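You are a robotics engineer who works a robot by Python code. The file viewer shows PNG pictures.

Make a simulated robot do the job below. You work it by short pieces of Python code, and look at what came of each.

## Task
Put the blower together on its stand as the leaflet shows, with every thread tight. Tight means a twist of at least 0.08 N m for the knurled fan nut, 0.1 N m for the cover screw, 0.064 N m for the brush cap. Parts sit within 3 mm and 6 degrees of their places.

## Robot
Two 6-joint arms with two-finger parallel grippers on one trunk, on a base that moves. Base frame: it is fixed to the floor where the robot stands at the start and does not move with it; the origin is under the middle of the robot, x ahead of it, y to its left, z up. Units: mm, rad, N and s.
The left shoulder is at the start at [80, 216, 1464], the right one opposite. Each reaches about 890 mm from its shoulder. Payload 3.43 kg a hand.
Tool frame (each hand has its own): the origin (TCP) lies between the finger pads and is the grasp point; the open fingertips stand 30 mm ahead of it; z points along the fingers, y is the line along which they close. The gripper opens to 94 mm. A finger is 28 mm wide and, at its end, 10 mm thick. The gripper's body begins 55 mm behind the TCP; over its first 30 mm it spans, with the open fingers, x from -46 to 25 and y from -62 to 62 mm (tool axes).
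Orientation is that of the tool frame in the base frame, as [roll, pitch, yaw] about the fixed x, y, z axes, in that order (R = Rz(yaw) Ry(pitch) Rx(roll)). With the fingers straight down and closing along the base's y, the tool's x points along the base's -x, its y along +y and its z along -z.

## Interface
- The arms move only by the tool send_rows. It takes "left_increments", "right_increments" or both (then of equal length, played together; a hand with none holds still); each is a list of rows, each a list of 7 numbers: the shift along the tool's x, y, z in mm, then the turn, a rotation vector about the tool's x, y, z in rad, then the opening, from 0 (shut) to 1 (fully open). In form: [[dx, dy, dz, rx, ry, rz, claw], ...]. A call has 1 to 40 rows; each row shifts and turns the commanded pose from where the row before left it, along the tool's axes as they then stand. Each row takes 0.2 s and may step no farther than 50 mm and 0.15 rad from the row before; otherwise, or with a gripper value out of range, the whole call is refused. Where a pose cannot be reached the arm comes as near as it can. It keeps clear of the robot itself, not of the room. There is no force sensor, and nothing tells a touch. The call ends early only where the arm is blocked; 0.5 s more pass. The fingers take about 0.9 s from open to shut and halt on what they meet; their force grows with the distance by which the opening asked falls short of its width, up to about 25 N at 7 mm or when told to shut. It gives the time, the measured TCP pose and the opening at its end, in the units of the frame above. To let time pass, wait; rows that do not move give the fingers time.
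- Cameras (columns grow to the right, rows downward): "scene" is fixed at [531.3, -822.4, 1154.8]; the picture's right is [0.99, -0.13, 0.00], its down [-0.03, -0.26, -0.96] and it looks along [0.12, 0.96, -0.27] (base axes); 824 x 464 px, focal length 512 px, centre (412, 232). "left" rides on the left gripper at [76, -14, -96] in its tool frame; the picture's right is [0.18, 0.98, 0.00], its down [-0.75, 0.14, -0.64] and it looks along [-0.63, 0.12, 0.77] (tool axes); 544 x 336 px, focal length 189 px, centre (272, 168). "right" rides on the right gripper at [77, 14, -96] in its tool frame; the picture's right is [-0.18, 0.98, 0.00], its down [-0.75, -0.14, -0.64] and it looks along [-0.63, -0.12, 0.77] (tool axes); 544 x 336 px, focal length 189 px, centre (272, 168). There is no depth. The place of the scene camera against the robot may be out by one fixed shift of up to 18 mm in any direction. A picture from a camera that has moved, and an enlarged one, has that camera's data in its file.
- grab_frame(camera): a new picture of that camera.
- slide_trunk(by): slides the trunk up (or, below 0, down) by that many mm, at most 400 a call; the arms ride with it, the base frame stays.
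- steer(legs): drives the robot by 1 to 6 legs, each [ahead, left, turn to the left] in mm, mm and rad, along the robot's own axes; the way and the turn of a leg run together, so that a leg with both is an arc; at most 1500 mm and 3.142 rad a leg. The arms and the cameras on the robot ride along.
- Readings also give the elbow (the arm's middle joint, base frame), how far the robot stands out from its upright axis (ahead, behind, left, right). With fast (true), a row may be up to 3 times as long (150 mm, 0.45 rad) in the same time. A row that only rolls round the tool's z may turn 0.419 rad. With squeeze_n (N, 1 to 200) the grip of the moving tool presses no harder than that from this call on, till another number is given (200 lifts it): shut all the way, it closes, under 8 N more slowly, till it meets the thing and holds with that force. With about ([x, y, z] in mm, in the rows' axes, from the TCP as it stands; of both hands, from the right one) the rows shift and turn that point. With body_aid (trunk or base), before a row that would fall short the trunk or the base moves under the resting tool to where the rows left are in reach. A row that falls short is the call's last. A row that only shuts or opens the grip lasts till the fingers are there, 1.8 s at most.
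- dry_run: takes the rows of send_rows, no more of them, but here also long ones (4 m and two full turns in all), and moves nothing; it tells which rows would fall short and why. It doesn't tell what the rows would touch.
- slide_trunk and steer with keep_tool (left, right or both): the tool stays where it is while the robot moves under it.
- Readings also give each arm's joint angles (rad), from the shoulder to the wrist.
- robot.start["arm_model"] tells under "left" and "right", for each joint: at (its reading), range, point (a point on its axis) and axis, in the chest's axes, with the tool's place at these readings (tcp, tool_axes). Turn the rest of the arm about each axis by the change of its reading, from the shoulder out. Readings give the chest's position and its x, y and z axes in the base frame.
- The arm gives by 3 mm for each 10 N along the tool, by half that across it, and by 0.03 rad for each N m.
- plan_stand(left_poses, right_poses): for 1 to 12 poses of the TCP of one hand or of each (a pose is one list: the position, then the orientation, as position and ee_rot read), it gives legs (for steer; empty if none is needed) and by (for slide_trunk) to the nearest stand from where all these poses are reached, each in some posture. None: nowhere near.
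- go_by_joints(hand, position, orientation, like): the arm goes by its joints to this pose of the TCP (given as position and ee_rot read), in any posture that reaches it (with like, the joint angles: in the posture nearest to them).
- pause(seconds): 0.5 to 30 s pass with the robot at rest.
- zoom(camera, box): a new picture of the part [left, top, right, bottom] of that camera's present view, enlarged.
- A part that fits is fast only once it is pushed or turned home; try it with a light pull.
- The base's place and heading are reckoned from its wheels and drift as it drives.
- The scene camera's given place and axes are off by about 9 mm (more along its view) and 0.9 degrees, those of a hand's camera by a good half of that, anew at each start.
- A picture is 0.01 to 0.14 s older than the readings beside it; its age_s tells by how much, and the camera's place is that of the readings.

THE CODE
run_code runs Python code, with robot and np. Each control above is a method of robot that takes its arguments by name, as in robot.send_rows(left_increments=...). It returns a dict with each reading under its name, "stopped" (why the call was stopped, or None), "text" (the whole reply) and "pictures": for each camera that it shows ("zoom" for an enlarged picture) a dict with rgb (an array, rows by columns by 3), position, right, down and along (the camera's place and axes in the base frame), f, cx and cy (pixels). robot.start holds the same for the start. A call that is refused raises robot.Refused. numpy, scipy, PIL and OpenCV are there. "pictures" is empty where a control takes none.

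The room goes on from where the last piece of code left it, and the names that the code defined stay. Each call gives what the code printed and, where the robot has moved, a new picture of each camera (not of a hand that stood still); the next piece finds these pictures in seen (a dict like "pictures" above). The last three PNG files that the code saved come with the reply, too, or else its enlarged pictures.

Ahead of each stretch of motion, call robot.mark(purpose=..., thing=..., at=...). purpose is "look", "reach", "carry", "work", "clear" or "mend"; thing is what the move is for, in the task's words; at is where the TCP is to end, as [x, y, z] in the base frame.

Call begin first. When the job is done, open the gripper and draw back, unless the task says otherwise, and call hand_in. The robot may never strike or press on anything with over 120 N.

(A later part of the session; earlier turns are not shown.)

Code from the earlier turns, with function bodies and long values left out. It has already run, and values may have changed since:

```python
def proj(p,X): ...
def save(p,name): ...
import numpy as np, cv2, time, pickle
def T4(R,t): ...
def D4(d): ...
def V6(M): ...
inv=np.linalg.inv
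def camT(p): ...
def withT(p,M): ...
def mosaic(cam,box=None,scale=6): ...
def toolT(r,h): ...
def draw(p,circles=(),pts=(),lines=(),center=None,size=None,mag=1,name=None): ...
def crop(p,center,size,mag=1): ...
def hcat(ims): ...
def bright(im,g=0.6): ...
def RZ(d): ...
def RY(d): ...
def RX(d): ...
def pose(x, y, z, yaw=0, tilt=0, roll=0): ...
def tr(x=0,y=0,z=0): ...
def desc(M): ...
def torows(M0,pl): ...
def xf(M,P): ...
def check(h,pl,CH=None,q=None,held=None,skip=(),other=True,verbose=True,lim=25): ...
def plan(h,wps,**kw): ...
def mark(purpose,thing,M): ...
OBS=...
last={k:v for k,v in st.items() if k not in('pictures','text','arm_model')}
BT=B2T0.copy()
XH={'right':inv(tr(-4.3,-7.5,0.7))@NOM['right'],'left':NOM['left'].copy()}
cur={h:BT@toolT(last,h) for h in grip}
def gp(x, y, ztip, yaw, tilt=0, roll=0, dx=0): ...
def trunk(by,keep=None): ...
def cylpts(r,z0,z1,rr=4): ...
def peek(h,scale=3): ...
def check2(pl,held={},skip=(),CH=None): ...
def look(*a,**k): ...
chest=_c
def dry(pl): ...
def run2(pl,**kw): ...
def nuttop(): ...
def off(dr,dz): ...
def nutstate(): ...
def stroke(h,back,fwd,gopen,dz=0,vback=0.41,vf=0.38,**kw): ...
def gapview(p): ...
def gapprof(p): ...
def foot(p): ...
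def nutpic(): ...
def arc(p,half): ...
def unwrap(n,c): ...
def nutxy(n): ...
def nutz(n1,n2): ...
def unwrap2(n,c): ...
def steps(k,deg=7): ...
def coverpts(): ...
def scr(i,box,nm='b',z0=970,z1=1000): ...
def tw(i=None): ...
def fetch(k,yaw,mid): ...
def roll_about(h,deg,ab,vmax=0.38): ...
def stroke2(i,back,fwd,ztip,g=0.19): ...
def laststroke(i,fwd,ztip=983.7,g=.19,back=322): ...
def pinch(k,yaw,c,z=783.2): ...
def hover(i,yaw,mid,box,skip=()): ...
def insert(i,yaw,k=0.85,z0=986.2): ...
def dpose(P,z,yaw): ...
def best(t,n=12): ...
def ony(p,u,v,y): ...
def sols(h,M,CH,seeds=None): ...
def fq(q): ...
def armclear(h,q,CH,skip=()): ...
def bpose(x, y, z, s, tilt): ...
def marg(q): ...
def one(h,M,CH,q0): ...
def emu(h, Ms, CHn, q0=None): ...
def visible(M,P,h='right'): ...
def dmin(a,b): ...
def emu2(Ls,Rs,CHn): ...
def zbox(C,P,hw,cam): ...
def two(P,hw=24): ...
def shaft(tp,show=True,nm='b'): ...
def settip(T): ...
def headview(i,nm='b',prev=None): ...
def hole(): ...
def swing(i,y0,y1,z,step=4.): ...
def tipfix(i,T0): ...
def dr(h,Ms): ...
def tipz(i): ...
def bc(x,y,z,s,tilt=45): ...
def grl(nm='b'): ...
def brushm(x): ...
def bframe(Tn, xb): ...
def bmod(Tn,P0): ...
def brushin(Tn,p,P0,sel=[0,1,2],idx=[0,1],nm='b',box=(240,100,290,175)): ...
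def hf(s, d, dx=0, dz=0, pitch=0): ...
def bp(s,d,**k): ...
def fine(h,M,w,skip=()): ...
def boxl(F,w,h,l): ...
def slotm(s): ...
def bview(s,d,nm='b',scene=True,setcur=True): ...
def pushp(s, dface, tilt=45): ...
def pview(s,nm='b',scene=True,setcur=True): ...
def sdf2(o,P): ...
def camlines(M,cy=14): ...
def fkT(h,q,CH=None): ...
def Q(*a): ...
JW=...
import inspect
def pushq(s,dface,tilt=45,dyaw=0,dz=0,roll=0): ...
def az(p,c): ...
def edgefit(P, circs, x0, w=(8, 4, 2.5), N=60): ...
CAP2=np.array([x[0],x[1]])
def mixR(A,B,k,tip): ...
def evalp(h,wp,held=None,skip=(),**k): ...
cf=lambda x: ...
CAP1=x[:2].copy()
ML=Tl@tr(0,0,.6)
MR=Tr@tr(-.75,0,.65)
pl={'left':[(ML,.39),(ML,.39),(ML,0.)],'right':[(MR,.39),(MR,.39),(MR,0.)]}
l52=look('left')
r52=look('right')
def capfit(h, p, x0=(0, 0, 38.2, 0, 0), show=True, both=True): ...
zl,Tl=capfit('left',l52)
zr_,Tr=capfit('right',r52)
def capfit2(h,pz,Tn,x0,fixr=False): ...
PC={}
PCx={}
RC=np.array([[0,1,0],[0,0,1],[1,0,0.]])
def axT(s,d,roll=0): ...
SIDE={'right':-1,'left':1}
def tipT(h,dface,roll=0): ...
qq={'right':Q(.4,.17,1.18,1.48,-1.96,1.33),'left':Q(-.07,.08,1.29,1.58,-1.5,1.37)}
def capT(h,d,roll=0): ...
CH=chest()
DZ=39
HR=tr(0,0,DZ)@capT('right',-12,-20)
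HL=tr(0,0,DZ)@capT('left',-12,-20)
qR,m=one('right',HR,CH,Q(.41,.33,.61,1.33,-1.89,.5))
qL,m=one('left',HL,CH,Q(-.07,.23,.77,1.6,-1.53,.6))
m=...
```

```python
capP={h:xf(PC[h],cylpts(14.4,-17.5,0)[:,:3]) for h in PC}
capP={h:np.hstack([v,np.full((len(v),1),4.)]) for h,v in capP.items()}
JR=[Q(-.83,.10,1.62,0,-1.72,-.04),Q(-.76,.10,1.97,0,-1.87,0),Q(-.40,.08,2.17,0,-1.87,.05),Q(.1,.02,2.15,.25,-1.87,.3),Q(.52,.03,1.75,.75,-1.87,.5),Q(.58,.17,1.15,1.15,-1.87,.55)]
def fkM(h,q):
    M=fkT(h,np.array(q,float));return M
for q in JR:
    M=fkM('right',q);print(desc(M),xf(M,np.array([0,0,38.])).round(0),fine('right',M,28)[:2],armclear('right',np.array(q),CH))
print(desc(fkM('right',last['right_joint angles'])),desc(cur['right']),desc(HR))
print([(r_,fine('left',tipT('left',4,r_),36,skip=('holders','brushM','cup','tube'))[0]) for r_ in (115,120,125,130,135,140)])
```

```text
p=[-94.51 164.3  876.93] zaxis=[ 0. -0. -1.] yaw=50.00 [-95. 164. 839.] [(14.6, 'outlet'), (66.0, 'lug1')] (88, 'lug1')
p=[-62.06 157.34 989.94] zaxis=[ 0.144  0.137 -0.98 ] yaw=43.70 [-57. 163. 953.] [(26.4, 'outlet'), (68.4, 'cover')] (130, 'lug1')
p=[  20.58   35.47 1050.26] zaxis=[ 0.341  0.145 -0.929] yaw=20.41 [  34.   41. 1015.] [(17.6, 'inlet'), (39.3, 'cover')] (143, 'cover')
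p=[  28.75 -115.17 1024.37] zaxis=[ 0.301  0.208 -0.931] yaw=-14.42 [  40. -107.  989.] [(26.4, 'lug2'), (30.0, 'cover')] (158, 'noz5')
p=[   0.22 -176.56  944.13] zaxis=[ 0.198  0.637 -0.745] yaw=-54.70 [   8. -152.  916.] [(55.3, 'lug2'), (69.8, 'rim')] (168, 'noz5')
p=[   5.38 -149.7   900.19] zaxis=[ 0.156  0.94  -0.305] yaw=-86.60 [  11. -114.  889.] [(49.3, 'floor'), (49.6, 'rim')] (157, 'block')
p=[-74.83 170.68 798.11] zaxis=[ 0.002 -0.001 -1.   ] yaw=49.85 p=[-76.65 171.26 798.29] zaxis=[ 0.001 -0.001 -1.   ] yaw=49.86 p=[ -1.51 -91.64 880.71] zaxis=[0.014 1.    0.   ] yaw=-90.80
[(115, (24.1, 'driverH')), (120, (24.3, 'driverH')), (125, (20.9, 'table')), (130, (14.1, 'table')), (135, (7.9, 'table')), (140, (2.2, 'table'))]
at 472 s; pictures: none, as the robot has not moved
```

```python
JR=[Q(-.85,.08,1.58,0,-1.66,-.04),Q(-.76,.04,2.02,0,-1.87,0),Q(-.42,-.03,2.26,0,-1.87,.05),Q(.1,-.06,2.22,.25,-1.87,.3),Q(.52,.02,1.76,.75,-1.87,.5),Q(.57,.18,1.12,1.15,-1.87,.55)]
wr=[(fkM('right',q),0.) for q in JR]+[(HR,0.)]
wr=[(tr(-4,0,18)@cur['right'],0.)]+wr
L1=tr(0,-2,30)@cur['left']
L2=mixR(cur['left'],HL,.35,[-45,300,850]);L3=mixR(cur['left'],HL,.8,[-10,150,880])
wl=[(L1,0.),(L2,0.),(L3,0.),(HL,0.)]
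pl={'left':plan('left',wl),'right':plan('right',wr)}
print({k:len(v) for k,v in pl.items()})
pl['left']=[(cur['left'],0.)]*(len(pl['right'])-len(pl['left']))+pl['left']
print(check2(pl,capP,('brushM',)))
print([fine('right',M,28)[0] for M,g in pl['right']])
print([fine('left',M,28)[0] for M,g in pl['left']])
print(dry(pl))
ok,b,qs=check('left',pl['left'],verbose=False);print([fq(q) for q in qs[-14::2]])
ok,b,qs=check('right',pl['right'],verbose=False);print([fq(q) for q in qs[::2]])
```

```text
{'left': 18, 'right': 30}
left rows 30 unreach [] q_end [-0.02  0.22  0.    0.78  1.58 -1.56  1.35] maxdq 0.13 
  near {('hand', 'table'): (6.2, 0), ('held', 'table'): (-0.1, 0), ('hand', 'rim'): (19.3, 29), ('hand', 'floor'): (15.1, 29), ('hand', 'holders'): (21.5, 29), ('hand', 'cover'): (18.1, 29), ('held', 'floor'): (21.7, 29), ('held', 'tube'): (18.6, 29), ('held', 'holders'): (19.7, 29), ('held', 'cover'): (24.7, 29)}
right rows 30 unreach [] q_end [ 0.45  0.36  0.    0.56  1.3  -1.91  0.52] maxdq 0.18 
  near {('hand', 'table'): (11.9, 0), ('held', 'table'): (4.6, 0), ('hand', 'outlet'): (-0.8, 6), ('held', 'outlet'): (-6.3, 6), ('hand', 'rim'): (10.9, 7), ('hand', 'lug1'): (20.1, 7), ('hand', 'cover'): (6.4, 7), ('held', 'rim'): (6.9, 7), ('held', 'lug1'): (23.5, 7), ('held', 'cover'): (3.1, 7), ('hand', 'inlet'): (-1.0, 8), ('held', 'inlet'): (-7.1, 10), ('hand', 'lug2'): (1.3, 12), ('held', 'lug2'): (-3.9, 13), ('hand', 'floor'): (15.2, 28), ('held', 'floor'): (20.4, 27), ('hand', 'holders'): (21.4, 29), ('held', 'tube'): (17.2, 29), ('held', 'holders'): (19.2, 29)}
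arms apart 108.0 29
(True, -7.1)
[(12.9, 'table'), (17.8, 'outlet'), (17.3, 'outlet'), (10.5, 'outlet'), (16.9, 'outlet'), (5.6, 'outlet'), (-0.7, 'outlet'), (6.3, 'cover'), (-1.2, 'inlet'), (1.8, 'inlet'), (0.7, 'inlet'), (-0.8, 'inlet'), (2.3, 'lug2'), (5.3, 'lug2'), (1.7, 'lug2'), (7.3, 'lug2'), (16.3, 'lug2'), (25.7, 'lug2'), (35.7, 'lug2'), (45.8, 'lug2'), (50.3, 'lug2'), (48.3, 'lug2'), (46.9, 'lug2'), (47.3, 'lug2'), (47.3, 'floor'), (38.9, 'floor'), (25.2, 'floor'), (14.7, 'floor'), (14.5, 'floor'), (14.9, 'floor')]
[(7.2, 'table'), (7.2, 'table'), (7.2, 'table'), (7.2, 'table'), (7.2, 'table'), (7.2, 'table'), (7.2, 'table'), (7.2, 'table'), (7.2, 'table'), (7.2, 'table'), (7.2, 'table'), (7.2, 'table'), (12.4, 'table'), (33.4, 'table'), (43.7, 'driver'), (44.6, 'driver'), (47.3, 'driver'), (54.2, 'driver'), (59.5, 'driver'), (64.0, 'driver'), (67.5, 'driver'), (76.2, 'driver'), (81.0, 'driverH'), (74.5, 'driverH'), (71.2, 'driverH'), (52.9, 'outlet'), (37.7, 'outlet'), (25.6, 'floor'), (14.7, 'floor'), (14.5, 'floor')]
True
['[0.28 0.02 1.61 0.23 -1.89 0.51]', '[0.27 0.10 1.51 0.43 -2.00 0.73]', '[0.25 0.15 1.37 0.64 -2.00 0.94]', '[0.22 0.19 1.23 0.86 -1.95 1.12]', '[0.18 0.21 1.09 1.08 -1.86 1.26]', '[0.10 0.21 0.95 1.32 -1.72 1.35]', '[-0.02 0.22 0.80 1.56 -1.57 1.36]']
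['[-0.81 0.17 1.30 -0.00 -1.47 -0.06]', '[-0.84 0.08 1.61 -0.00 -1.67 -0.04]', '[-0.79 0.04 1.91 -0.00 -1.81 -0.01]', '[-0.66 0.00 2.11 -0.01 -1.87 0.02]', '[-0.46 -0.03 2.24 0.00 -1.87 0.05]', '[-0.26 -0.06 2.27 0.08 -1.86 0.14]', '[-0.05 -0.07 2.25 0.18 -1.86 0.23]', '[0.14 -0.06 2.19 0.30 -1.87 0.32]', '[0.29 -0.04 2.07 0.48 -1.87 0.39]', '[0.43 -0.01 1.90 0.64 -1.87 0.46]', '[0.53 0.03 1.71 0.79 -1.87 0.51]', '[0.56 0.09 1.49 0.95 -1.88 0.55]', '[0.57 0.15 1.21 1.11 -1.87 0.56]', '[0.52 0.24 0.93 1.22 -1.89 0.57]', '[0.46 0.35 0.59 1.29 -1.91 0.53]']
at 472 s; pictures: scene
```

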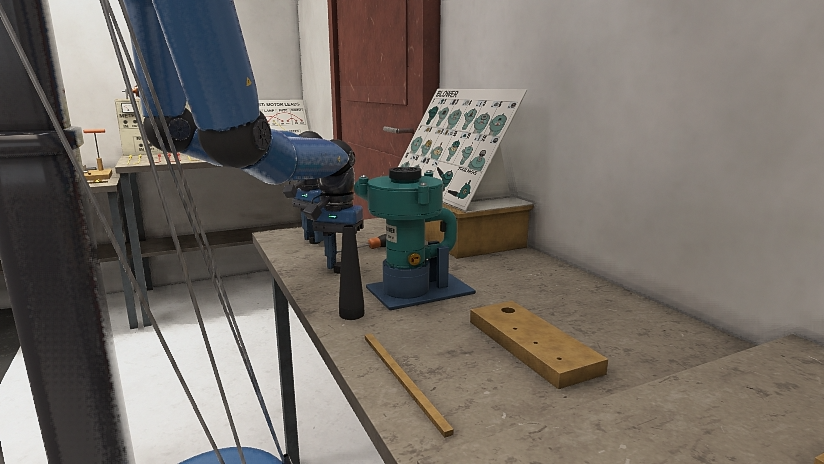

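```python
JR=[Q(-.88,.13,1.62,0,-1.70,-.04),Q(-.81,.17,1.97,0,-1.87,0),Q(-.45,.16,2.17,0,-1.87,.05),Q(.1,.08,2.15,.25,-1.87,.3),Q(.52,.05,1.75,.75,-1.87,.5),Q(.58,.18,1.12,1.15,-1.87,.55)]
wr=[(tr(-5,2,20)@cur['right'],0.)]+[(fkM('right',q),0.) for q in JR]+[(HR,0.)]
qa,_=one('left',tr(0,-2,35)@cur['left'],CH,last['left_joint angles'])
JL=[qa+(qL-qa)*k+np.array(Q(.12,0,.15,0,-.17,0))*np.sin(np.pi*k) for k in (.25,.5,.75)]
wl=[(tr(0,-2,30)@cur['left'],0.)]+[(fkM('left',q),0.) for q in JL]+[(HL,0.)]
pl={'left':plan('left',wl),'right':plan('right',wr)}
print({k:len(v) for k,v in pl.items()})
pl['left']=[(cur['left'],0.)]*(len(pl['right'])-len(pl['left']))+pl['left']
print(check2(pl,capP,('brushM','table')))
print([fine('right',M,28)[0] for M,g in pl['right']])
print([fine('left',M,28)[0] for M,g in pl['left']])
print([tuple(M[:3,3].round(0).astype(int).tolist()) for M,g in pl['left'][-20:]])
print([tuple(M[:3,3].round(0).astype(int).tolist()) for M,g in pl['right']])
print(dry(pl))
ok,b,qs=check('left',pl['left'],verbose=False);print([fq(q) for q in qs[-18::2]])
```

```text
{'left': 19, 'right': 32}
left rows 32 unreach [] q_end [-0.02  0.22  0.    0.78  1.58 -1.56  1.35] maxdq 0.11 
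  near {('held', 'driver'): (20.8, 18), ('hand', 'driver'): (22.8, 18), ('hand', 'floor'): (15.1, 31), ('hand', 'cover'): (18.1, 31), ('held', 'floor'): (21.7, 31), ('hand', 'rim'): (19.3, 31), ('hand', 'holders'): (21.5, 31), ('held', 'tube'): (18.6, 31), ('held', 'holders'): (19.7, 31), ('held', 'cover'): (24.7, 31)}
right rows 32 unreach [] q_end [ 0.45  0.36  0.    0.56  1.3  -1.91  0.52] maxdq 0.17 
  near {('hand', 'rim'): (19.4, 30), ('hand', 'floor'): (15.3, 30), ('hand', 'cover'): (18.3, 30), ('held', 'rim'): (24.6, 29), ('held', 'floor'): (20.5, 29), ('held', 'cover'): (23.5, 29), ('hand', 'holders'): (21.4, 31), ('held', 'tube'): (17.2, 31), ('held', 'holders'): (19.2, 31)}
arms apart 98.0 2
(True, 15.1)
[(12.9, 'table'), (21.4, 'outlet'), (29.5, 'outlet'), (34.0, 'outlet'), (44.8, 'outlet'), (58.4, 'outlet'), (59.1, 'outlet'), (52.3, 'outlet'), (56.4, 'cover'), (60.2, 'cover'), (56.2, 'inlet'), (46.3, 'inlet'), (40.2, 'inlet'), (39.2, 'inlet'), (47.7, 'inlet'), (52.0, 'cover'), (51.1, 'cover'), (45.0, 'lug2'), (43.0, 'lug2'), (45.7, 'lug2'), (50.9, 'lug2'), (57.1, 'lug2'), (57.7, 'lug2'), (53.9, 'lug2'), (51.4, 'lug2'), (50.8, 'lug2'), (51.3, 'floor'), (41.7, 'floor'), (26.9, 'floor'), (15.2, 'floor'), (14.5, 'floor'), (14.9, 'floor')]
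[(7.2, 'table'), (7.2, 'table'), (7.2, 'table'), (7.2, 'table'), (7.2, 'table'), (7.2, 'table'), (7.2, 'table'), (7.2, 'table'), (7.2, 'table'), (7.2, 'table'), (7.2, 'table'), (7.2, 'table'), (7.2, 'table'), (12.2, 'table'), (31.0, 'table'), (36.1, 'driver'), (30.4, 'driver'), (28.2, 'driver'), (22.9, 'driver'), (25.7, 'driver'), (31.3, 'driver'), (45.7, 'driver'), (63.4, 'table'), (70.7, 'table'), (69.1, 'driverH'), (70.6, 'outlet'), (56.7, 'outlet'), (47.6, 'outlet'), (35.4, 'floor'), (21.3, 'floor'), (15.1, 'floor'), (14.5, 'floor')]
[(-71, 401, 797), (-71, 401, 802), (-69, 395, 822), (-64, 378, 830), (-57, 358, 832), (-51, 339, 835), (-44, 318, 838), (-38, 298, 843), (-32, 277, 849), (-27, 256, 854), (-22, 235, 859), (-18, 214, 864), (-14, 193, 869), (-10, 173, 873), (-7, 155, 876), (-5, 138, 877), (-3, 122, 879), (-1, 106, 880), (1, 94, 881), (1, 92, 881)]
[(-78, 172, 803), (-84, 177, 830), (-91, 187, 869), (-89, 192, 908), (-78, 193, 948), (-66, 193, 988), (-50, 183, 1020), (-28, 156, 1039), (-5, 125, 1055), (18, 94, 1070), (35, 62, 1080), (41, 28, 1077), (44, -6, 1070), (46, -40, 1063), (49, -75, 1057), (50, -107, 1049), (47, -125, 1036), (40, -136, 1020), (33, -146, 1004), (25, -157, 989), (18, -167, 973), (12, -176, 957), (8, -177, 945), (8, -171, 934), (7, -165, 924), (6, -159, 913), (6, -153, 903), (4, -141, 895), (2, -124, 890), (0, -106, 885), (-1, -94, 881), (-2, -92, 881)]
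True
['[0.31 -0.13 1.70 0.02 -1.58 0.23]', '[0.31 -0.09 1.67 0.21 -1.68 0.37]', '[0.31 -0.04 1.60 0.42 -1.72 0.52]', '[0.28 0.01 1.49 0.64 -1.76 0.68]', '[0.24 0.06 1.37 0.85 -1.75 0.84]', '[0.19 0.10 1.23 1.05 -1.73 0.99]', '[0.12 0.14 1.08 1.24 -1.68 1.12]', '[0.05 0.19 0.93 1.40 -1.62 1.26]', '[-0.02 0.22 0.79 1.56 -1.57 1.35]']
at 472 s; pictures: scene
```

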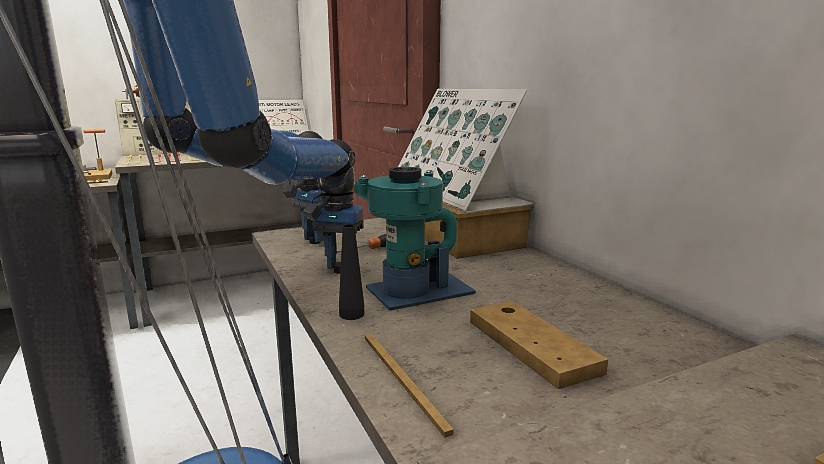

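```python
mark('carry','brush caps',capT('right',2))
r=run2(pl)
l53=look('left');r53=look('right')
for h in ('left','right'):
    F=inv(axT(SIDE[h],0,-20))@tr(0,0,-DZ)@cur[h]@PC[h];print(h,V6(F).round(3))
print(last['chest position'],last['trunk travel left (down, up)'])
save(hcat([bright(crop(p_,xf(cur[h],np.array([0,0,45.])),600,1.4)['rgb'],.6) for h,p_ in (('left',l53),('right',r53))]),'b')
```

```text
t 478.5 left read p=[  1.83  91.74 882.55] zaxis=[-0.005 -1.     0.002] yaw=89.69 w 27.3
t 478.5 right read p=[ -1.66 -93.22 881.46] zaxis=[ 0.009  1.    -0.006] yaw=-90.40 w 26.7
loc n 536 med 0.04 sd [0.02 0.01 0.02]
left seen p=[  2.41  92.1  882.04] zaxis=[-0.008 -1.     0.001] yaw=89.53 diff(tool) [ 1.32 -0.98 -0.07] [ 0.005  0.003 -0.002]
loc n 971 med 0.046 sd [0.02 0.01 0.01]
right seen p=[ -2.12 -92.14 880.29] zaxis=[ 0.011  1.    -0.004] yaw=-90.52 diff(tool) [-0.18 -0.71 -0.51] [ 0.005 -0.003  0.005]
left [  1.447  -1.184 -12.069   0.005   0.003  -0.002]
right [ -0.296  -0.889 -12.512   0.005  -0.003   0.005]
[186.4, 46.8, 1428.8] [-760.0, 80.0]
at 478 s; pictures: scene, right, left, a.png, b.png
```

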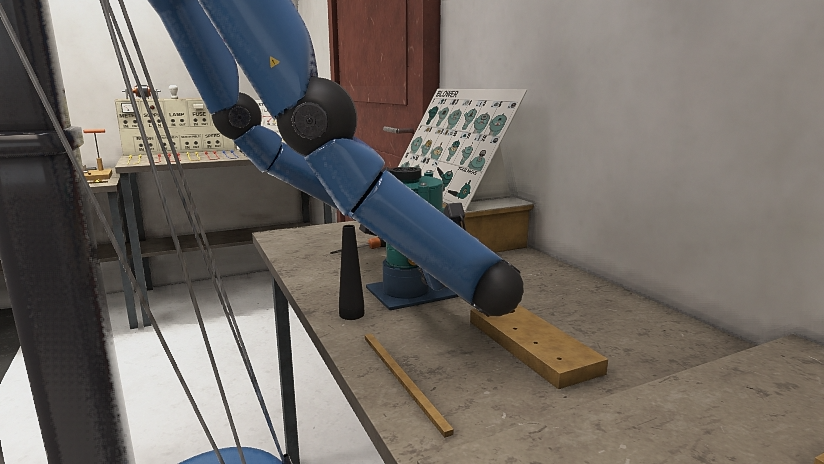

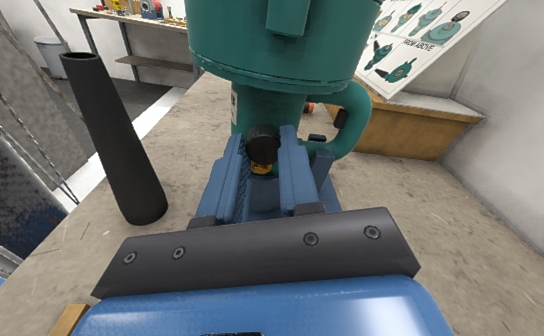

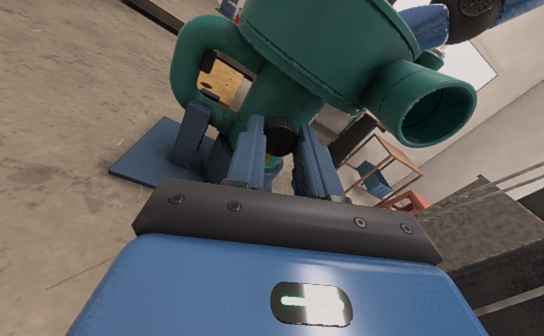

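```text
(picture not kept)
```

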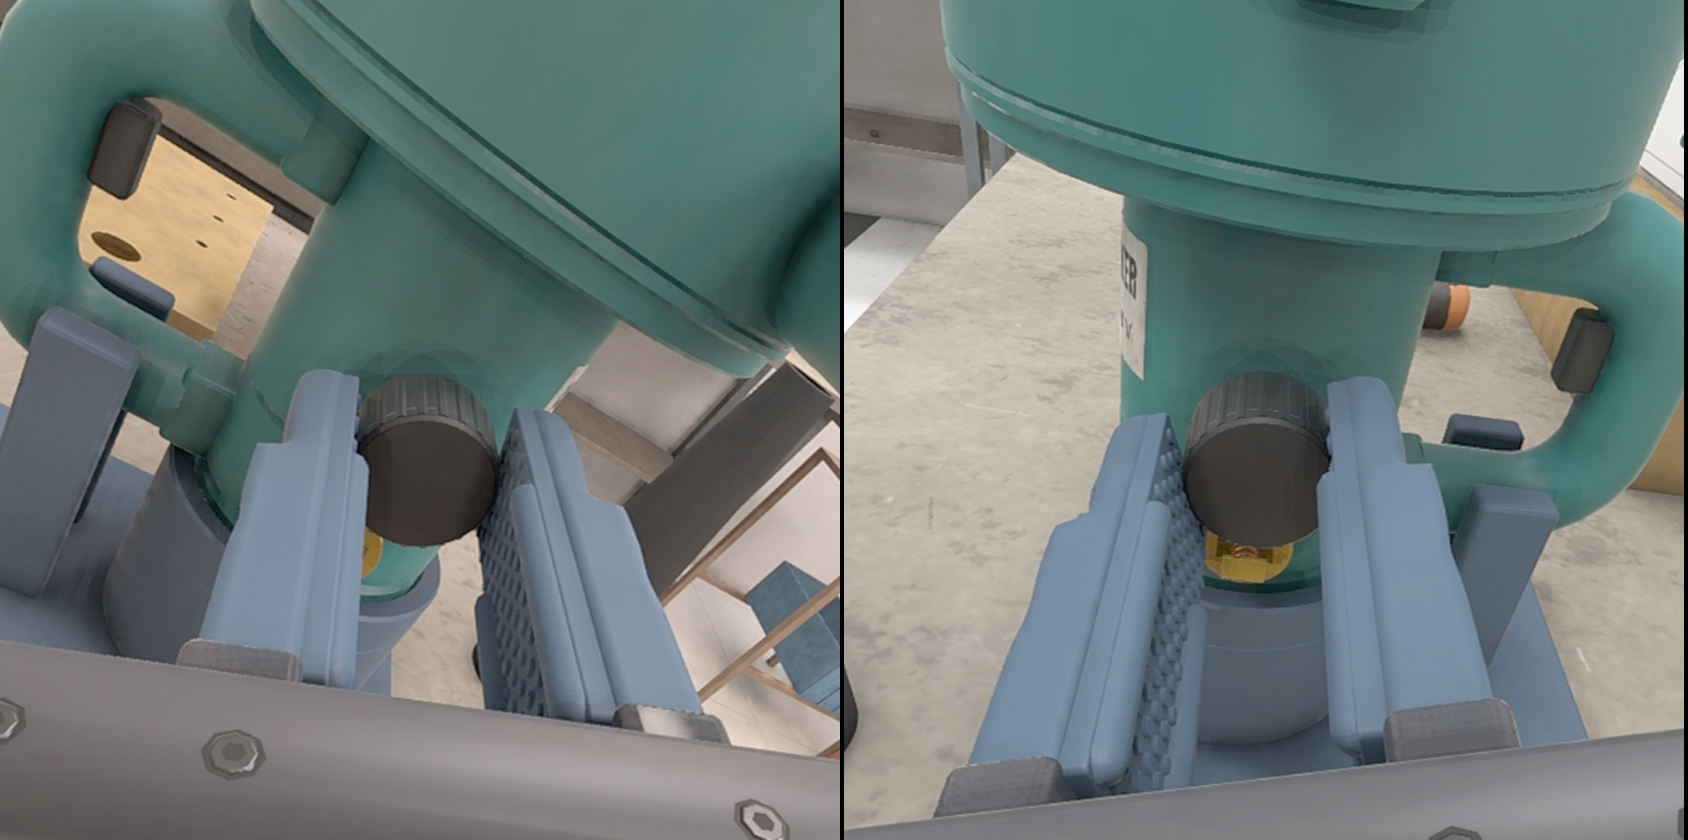

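```python
r53n=withT(mosaic('right',(45,40,185,235),6),camT(r53))
l53o=withT(mosaic('left',(355,40,490,160),6),camT(l53))
trunk(-39.5)
l54=look('left');r54=look('right')
def capzoom(h,p):
    Tn=camT(p)@inv(XH[h]);u,v=proj(p,xf(Tn,np.array([0,0,38.])))/3
    return withT(mosaic(h,(int(u-32),int(v-34),int(u+32),int(v+34)),6),camT(p)),Tn
def capshow(h,pz,Tn,mag=2.1,d=None):
    s=SIDE[h];F=Tn@PC[h];A=axT(s,0);z=A[:3,2]
    cs=[(F[:3,3],13.88,F[:3,2]),(xf(F,np.array([0,0,-16.87])),13.88,F[:3,2]),(A[:3,3],11,z),(A[:3,3]+6.5*z,11,z)]
    return bright(draw(pz,circles=cs,mag=mag),.5)
def caperr(h,Tn):
    F=inv(axT(SIDE[h],0,0))@Tn@PC[h];z=F[:3,2]
    print(h,'rim up %.2f side %.2f in %.2f  tilt up %.2f side %.2f roll %.1f'%(*F[:3,3],np.degrees(z[0]),np.degrees(z[1]),np.degrees(np.arctan2(F[1,0],F[0,0]))));return F
ims=[]
Z54={}
for h,p_ in (('left',l54),('right',r54)):
    pz,Tn=capzoom(h,p_);Z54[h]=pz;caperr(h,Tn);capfit2(h,pz,Tn,list(PCx[h]));ims.append(capshow(h,pz,Tn))
save(hcat(ims),'b')
```

```text
trunk -40.0 [186.4, 46.5, 1389.0] [-720.0, 120.0]
loc n 402 med 0.034 sd [0.02 0.01 0.02]
left seen p=[  2.52  92.05 843.28] zaxis=[-0.009 -1.     0.001] yaw=89.50 diff(tool) [1.21 0.32 0.05] [-0.001 -0.001  0.001]
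loc n 1056 med 0.045 sd [0.01 0.   0.01]
right seen p=[ -1.9  -92.15 840.82] zaxis=[ 0.011  1.    -0.005] yaw=-90.51 diff(tool) [ 0.42  0.39 -0.01] [ 0.    -0.001 -0.001]
left rim up 1.19 side -1.70 in -12.02  tilt up 0.05 side -0.32 roll -20.0
fit [ 0.79 -0.32 36.29 -0.14  0.82] sd [0.13 0.1  0.19 0.32 0.18] med 0.66
right rim up -1.08 side -0.50 in -12.52  tilt up -0.30 side -0.18 roll -19.7
fit [ 0.26 -0.   38.64 -0.61 -0.45] sd [0.03 0.02 0.04 0.08 0.04] med 0.22
at 480 s; pictures: scene, right, left, a.png, b.png
```

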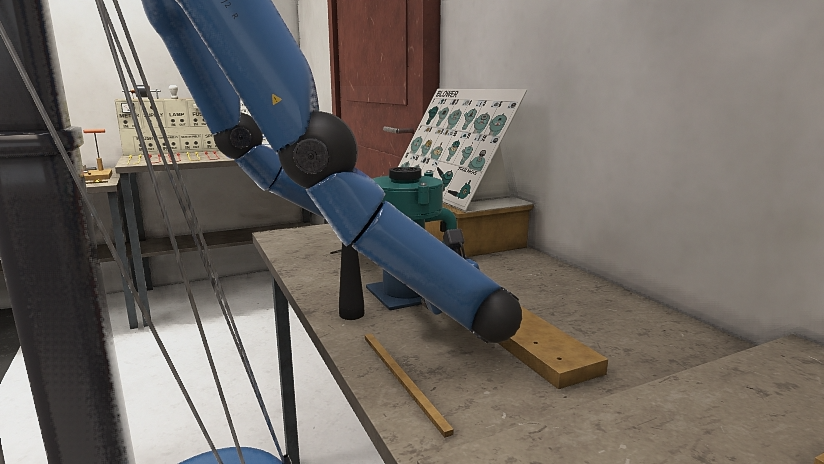

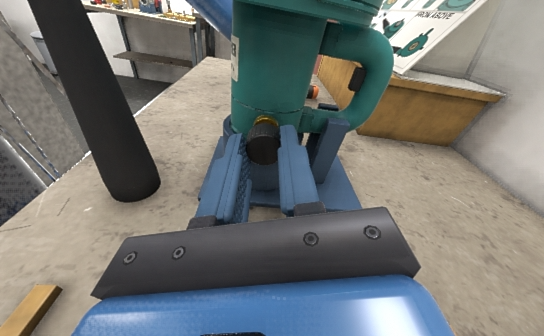

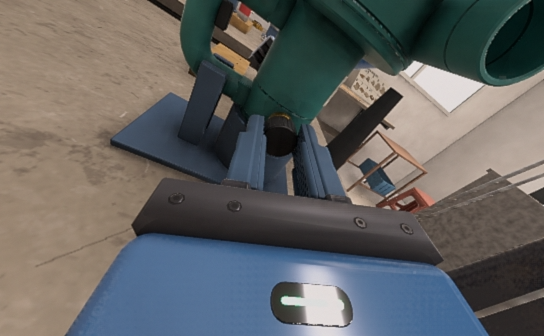

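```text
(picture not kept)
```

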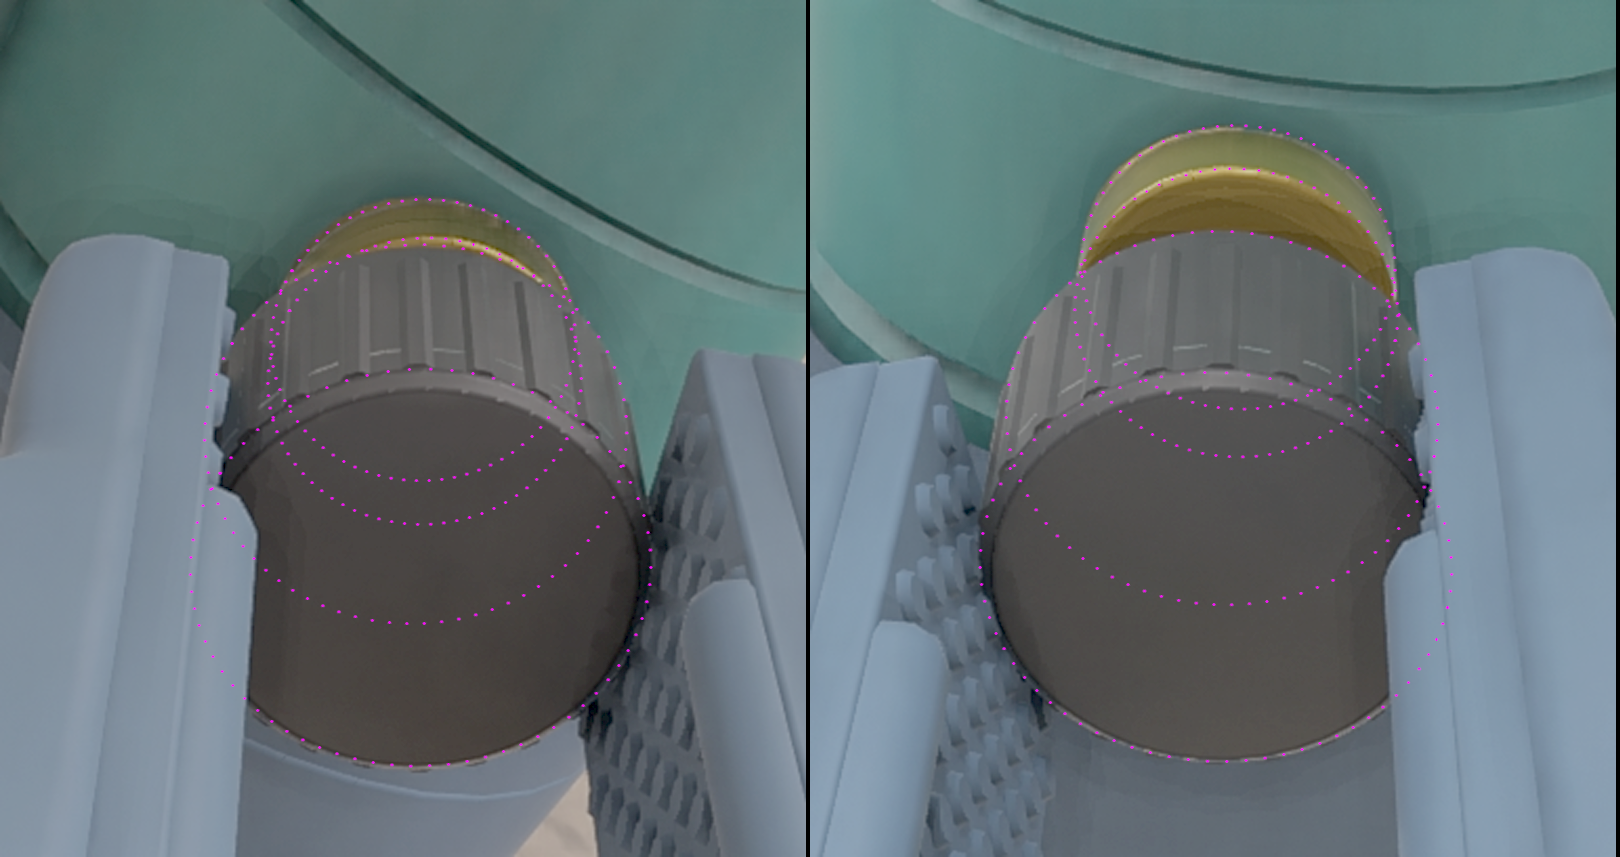

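```python
def capath(h,d0,d1,r0,r1,n,g=0.,corr=True):
    # from the present pose to the axis pose, error blended out in the first half
    M0=cur[h];E=V6(inv(capT(h,d0,r0))@M0);out=[]
    w=np.ones(n);w[0]=w[-1]=.6;c=np.cumsum(w)/w.sum()
    Et=M0@PC[h]@inv(axT(SIDE[h],d0,r0));A0=axT(SIDE[h],d0,0);Ev=V6(inv(A0)@Et@A0)
    for k in c:
        A=axT(SIDE[h],d0+(d1-d0)*k,0)
        out.append((A@D4(Ev*max(0,1-2*k))@T4(RZ(r0+(r1-r0)*k),[0,0,0])@inv(PC[h]),g))
    return out
pl={'left':capath('left',-12.02,-1.5,-20,-45,4),'right':capath('right',-12.5,-1.5,-19.7,-45,4)}
for h in pl: print([np.round(x_,3).tolist() for x_ in torows(cur[h],pl[h])])
if dry(pl): run2(pl)
l55=look('left');r55=look('right')
ims=[]
for h,p_ in (('left',l55),('right',r55)):
    pz,Tn=capzoom(h,p_);caperr(h,Tn);ims.append(capshow(h,pz,Tn))
save(hcat(ims),'b')
```

```text
[[-0.603, 0.385, 1.967, -0.002, -0.001, -0.082, 0.0], [-1.051, 0.552, 3.282, -0.003, -0.002, -0.136, 0.0], [-0.0, -0.004, 3.288, -0.0, 0.0, -0.136, 0.0], [-0.0, -0.002, 1.972, -0.0, -0.0, -0.082, 0.0]]
[[0.272, 0.29, 2.068, -0.002, 0.001, -0.083, 0.0], [0.415, 0.513, 3.448, -0.003, 0.002, -0.138, 0.0], [0.004, 0.058, 3.438, -0.0, -0.0, -0.138, 0.0], [0.001, 0.035, 2.062, -0.0, -0.0, -0.083, 0.0]]
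t 480.7 left read p=[  1.82  81.19 840.76] zaxis=[-0.013 -1.     0.005] yaw=88.97 w 27.3
t 480.7 right read p=[ -0.61 -81.42 841.05] zaxis=[0.016 1.    0.004] yaw=-91.16 w 26.7
loc n 52 med 0.071 sd [0.13 0.11 0.19]
left seen p=[  2.07  81.86 841.66] zaxis=[-0.017 -1.     0.003] yaw=88.91 diff(tool) [ 0.51 -1.16 -0.32] [-0.004 -0.    -0.004]
loc n 993 med 0.052 sd [0.01 0.01 0.01]
right seen p=[ -0.66 -81.42 840.98] zaxis=[0.016 1.    0.004] yaw=-91.16 diff(tool) [-0.97 -0.19 -0.28] [-0.004  0.002  0.004]
left rim up -0.36 side -1.08 in -1.82  tilt up 0.15 side 0.15 roll -45.3
right rim up -0.65 side 0.62 in -1.78  tilt up 0.25 side 0.11 roll -44.8
at 481 s; pictures: scene, right, left, a.png, b.png
```

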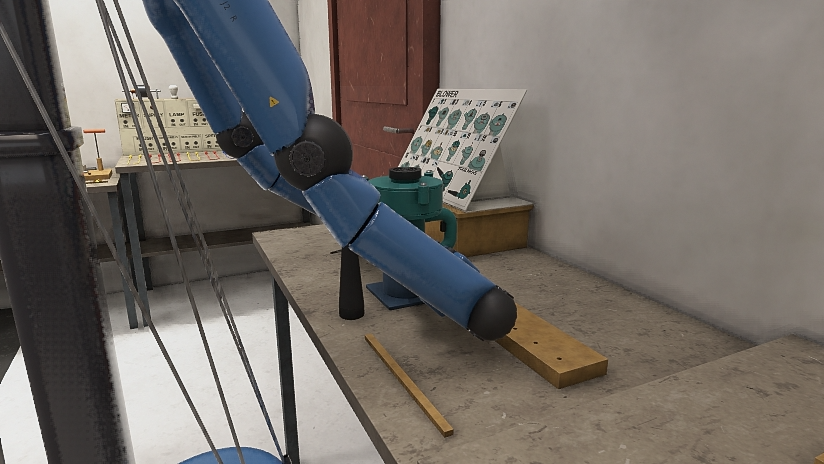

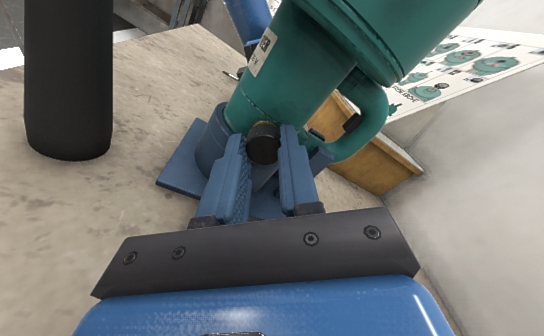

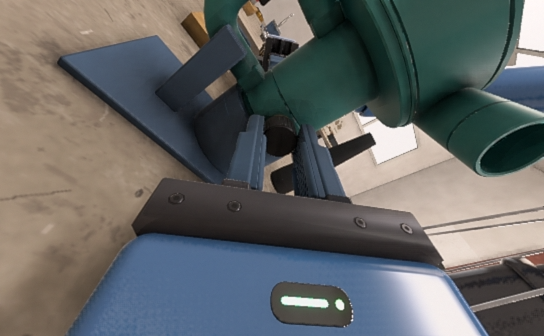

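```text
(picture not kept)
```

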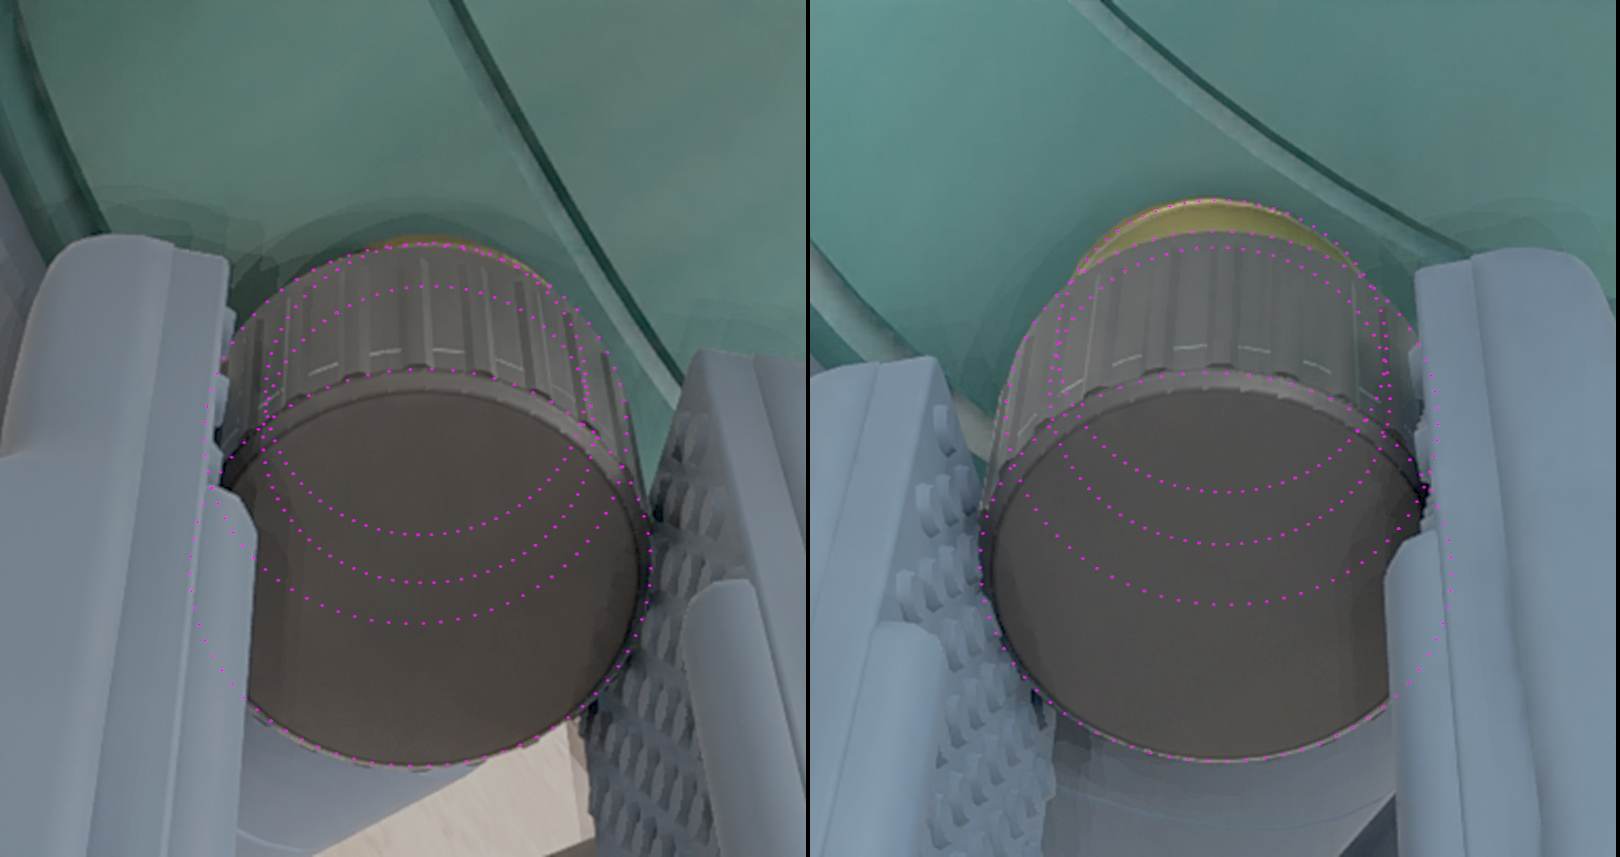

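```python
mark('carry','brush caps',capT('right',3))
def capath2(h,ds,rs,k=.85):
    s=SIDE[h];F=inv(axT(s,0,0))@cur[h]@PC[h];r0=np.degrees(np.arctan2(F[1,0],F[0,0]))
    Ev=V6(F@T4(RZ(-r0),[0,0,0]));Ev[2]=0;out=[]
    for i,(d,r_) in enumerate(zip(ds,rs)):
        e=Ev*((1-k) if i else 1-.6*k)
        out.append((axT(s,d,0)@D4(e)@T4(RZ(r_),[0,0,0])@inv(PC[h]),0.))
    return out
ds=[-1.6,-1.1,-.5,.2,.9,1.6,2.3,3,3.5,3.8]
pl={'left':capath2('left',ds,np.linspace(-45.3,-100,11)[1:]),'right':capath2('right',ds,np.linspace(-44.8,-120,11)[1:])}
print(check2(pl,{},('brushM','holders')))
if dry(pl): run2(pl)
ims=[]
PK={}
for h in ('left','right'):
    try:
        p_,Tn=peek(h);PK[h]=p_
        pz,Tn=capzoom(h,p_);caperr(h,Tn);ims.append(capshow(h,pz,Tn))
    except Exception as e: print(h,'err',e)
    caperr(h,BT@toolT(last,h))
save(hcat(ims),'b')
```

```text
left rows 10 unreach [] q_end [-0.07  0.22  0.    0.79  1.6  -1.53  2.75] maxdq 0.1 
  near {('hand', 'tube'): (9.2, 9), ('hand', 'cup'): (1.9, 9), ('hand', 'driver'): (18.6, 0), ('hand', 'driverH'): (15.4, 0), ('arm', 'driverH'): (23.4, 0)}
right rows 10 unreach [] q_end [ 0.41  0.32  0.    0.63  1.33 -1.89 -1.18] maxdq 0.13 
  near {('hand', 'tube'): (8.7, 9), ('hand', 'cup'): (0.9, 9), ('hand', 'block'): (23.5, 2)}
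arms apart 90.0 9
(True, 0.9)
t 483.1 left read p=[ -0.43  76.77 842.16] zaxis=[-0.011 -1.     0.001] yaw=-90.31 w 26.6
t 483.1 right read p=[ -1.7  -77.61 842.54] zaxis=[ 0.014  1.    -0.001] yaw=89.15 w 26.6
loc n 58 med 0.059 sd [0.06 0.07 0.05]
left seen p=[  0.12  76.76 842.26] zaxis=[-0.011 -1.    -0.003] yaw=-91.60 diff(tool) [-0.92  0.08 -0.49] [0.003 0.004 0.007]
left rim up 0.06 side 0.61 in 3.31  tilt up -0.16 side -0.17 roll -99.6
left rim up 0.11 side 1.16 in 3.31  tilt up 0.05 side -0.16 roll -99.7
loc n 214 med 0.114 sd [0.04 0.06 0.04]
right seen p=[ -1.37 -76.98 842.24] zaxis=[0.015 1.    0.   ] yaw=89.16 diff(tool) [ 0.29  0.23 -1.14] [ 0.001 -0.     0.003]
right rim up -0.06 side -0.25 in 2.66  tilt up 0.01 side 0.05 roll -119.8
right rim up 0.22 side -0.60 in 2.02  tilt up -0.03 side 0.01 roll -119.8
at 483 s; pictures: scene, right, left, a.png, b.png
```

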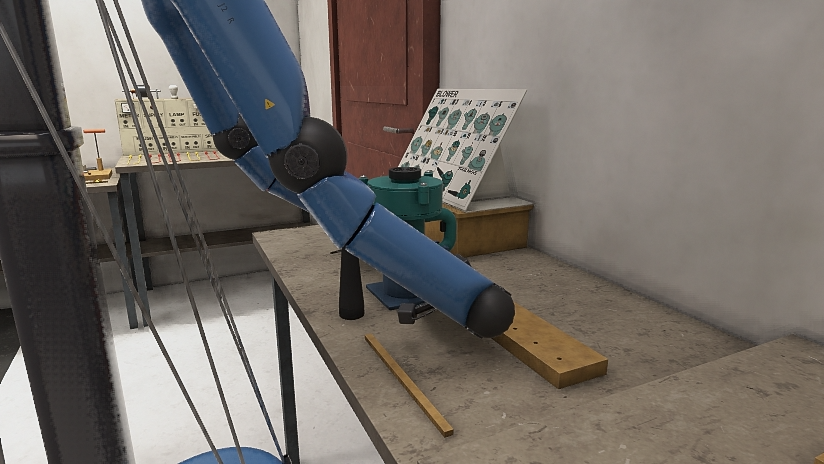

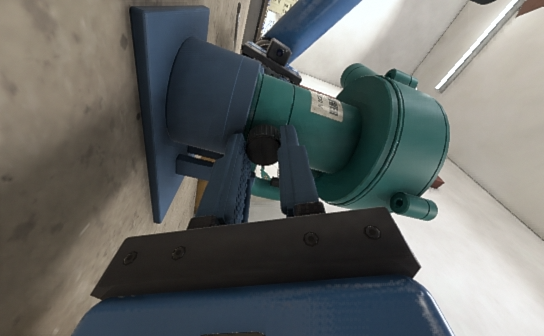

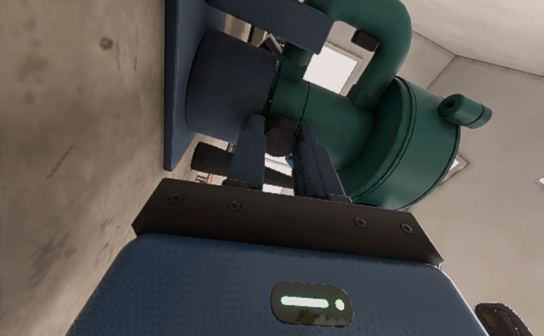

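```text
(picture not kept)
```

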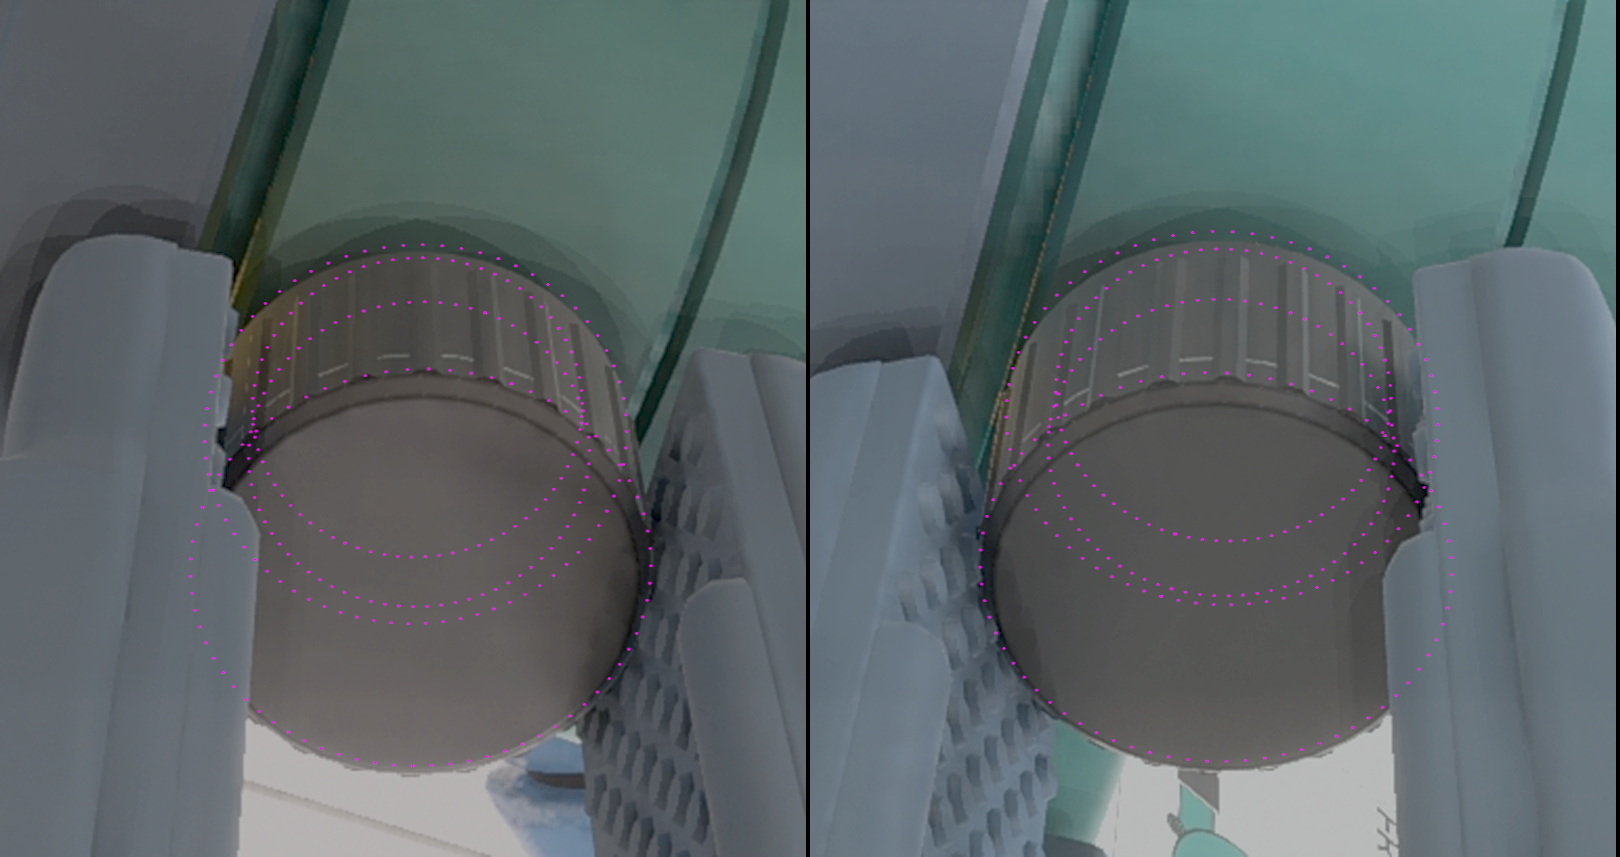

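```python
ims=[]
for h in ('left','right'):
    pz,Tn=capzoom(h,PK[h]);x0=np.array(PCx[h])+[-.3,0,-.4,0,0]
    P_,x=capfit2(h,pz,Tn,list(x0))
    P2,x2=capfit2(h,pz,Tn,list(x0),True)
    bias=np.array([.18,0,-.31]) if h=='left' else np.array([.23,0,-.41])
    F=inv(axT(SIDE[h],0,0))@Tn@tr(*bias)@P_
    print(h,'was',PCx[h].round(2),'now',x.round(2),' rim in holder frame',F[:3,3].round(2),np.degrees(F[:2,2]).round(2))
    F=Tn@P_
    ims.append(bright(draw(pz,circles=[(F[:3,3],13.88,F[:3,2]),(xf(F,np.array([0,0,-16.87])),13.88,F[:3,2])],mag=2.1),.45))
save(hcat(ims),'b')
```

```text
fit [-0.16 -0.06 36.47  0.28 -0.53] sd [0.05 0.05 0.1  0.2  0.1 ] med 0.43
fit [-0.03 -0.06 36.55] sd [0.07 0.04 0.13] med 0.56
left was [-0.21  0.04 37.65 -0.05  0.55] now [-0.16 -0.06 36.47  0.28 -0.53]  rim in holder frame [-0.    0.57  2.13] [-0.35  0.4 ]
fit [ 0.03  0.   37.71  0.   -0.73] sd [0.05 0.04 0.08 0.16 0.08] med 0.39
fit [ 0.22  0.03 37.65] sd [0.09 0.05 0.15] med 0.65
right was [ 0.21 -0.04 38.7  -0.08  0.2 ] now [ 0.03  0.   37.71  0.   -0.73]  rim in holder frame [ 0.02 -0.12  1.66] [0.37 0.69]
at 483 s; pictures: b.png
```

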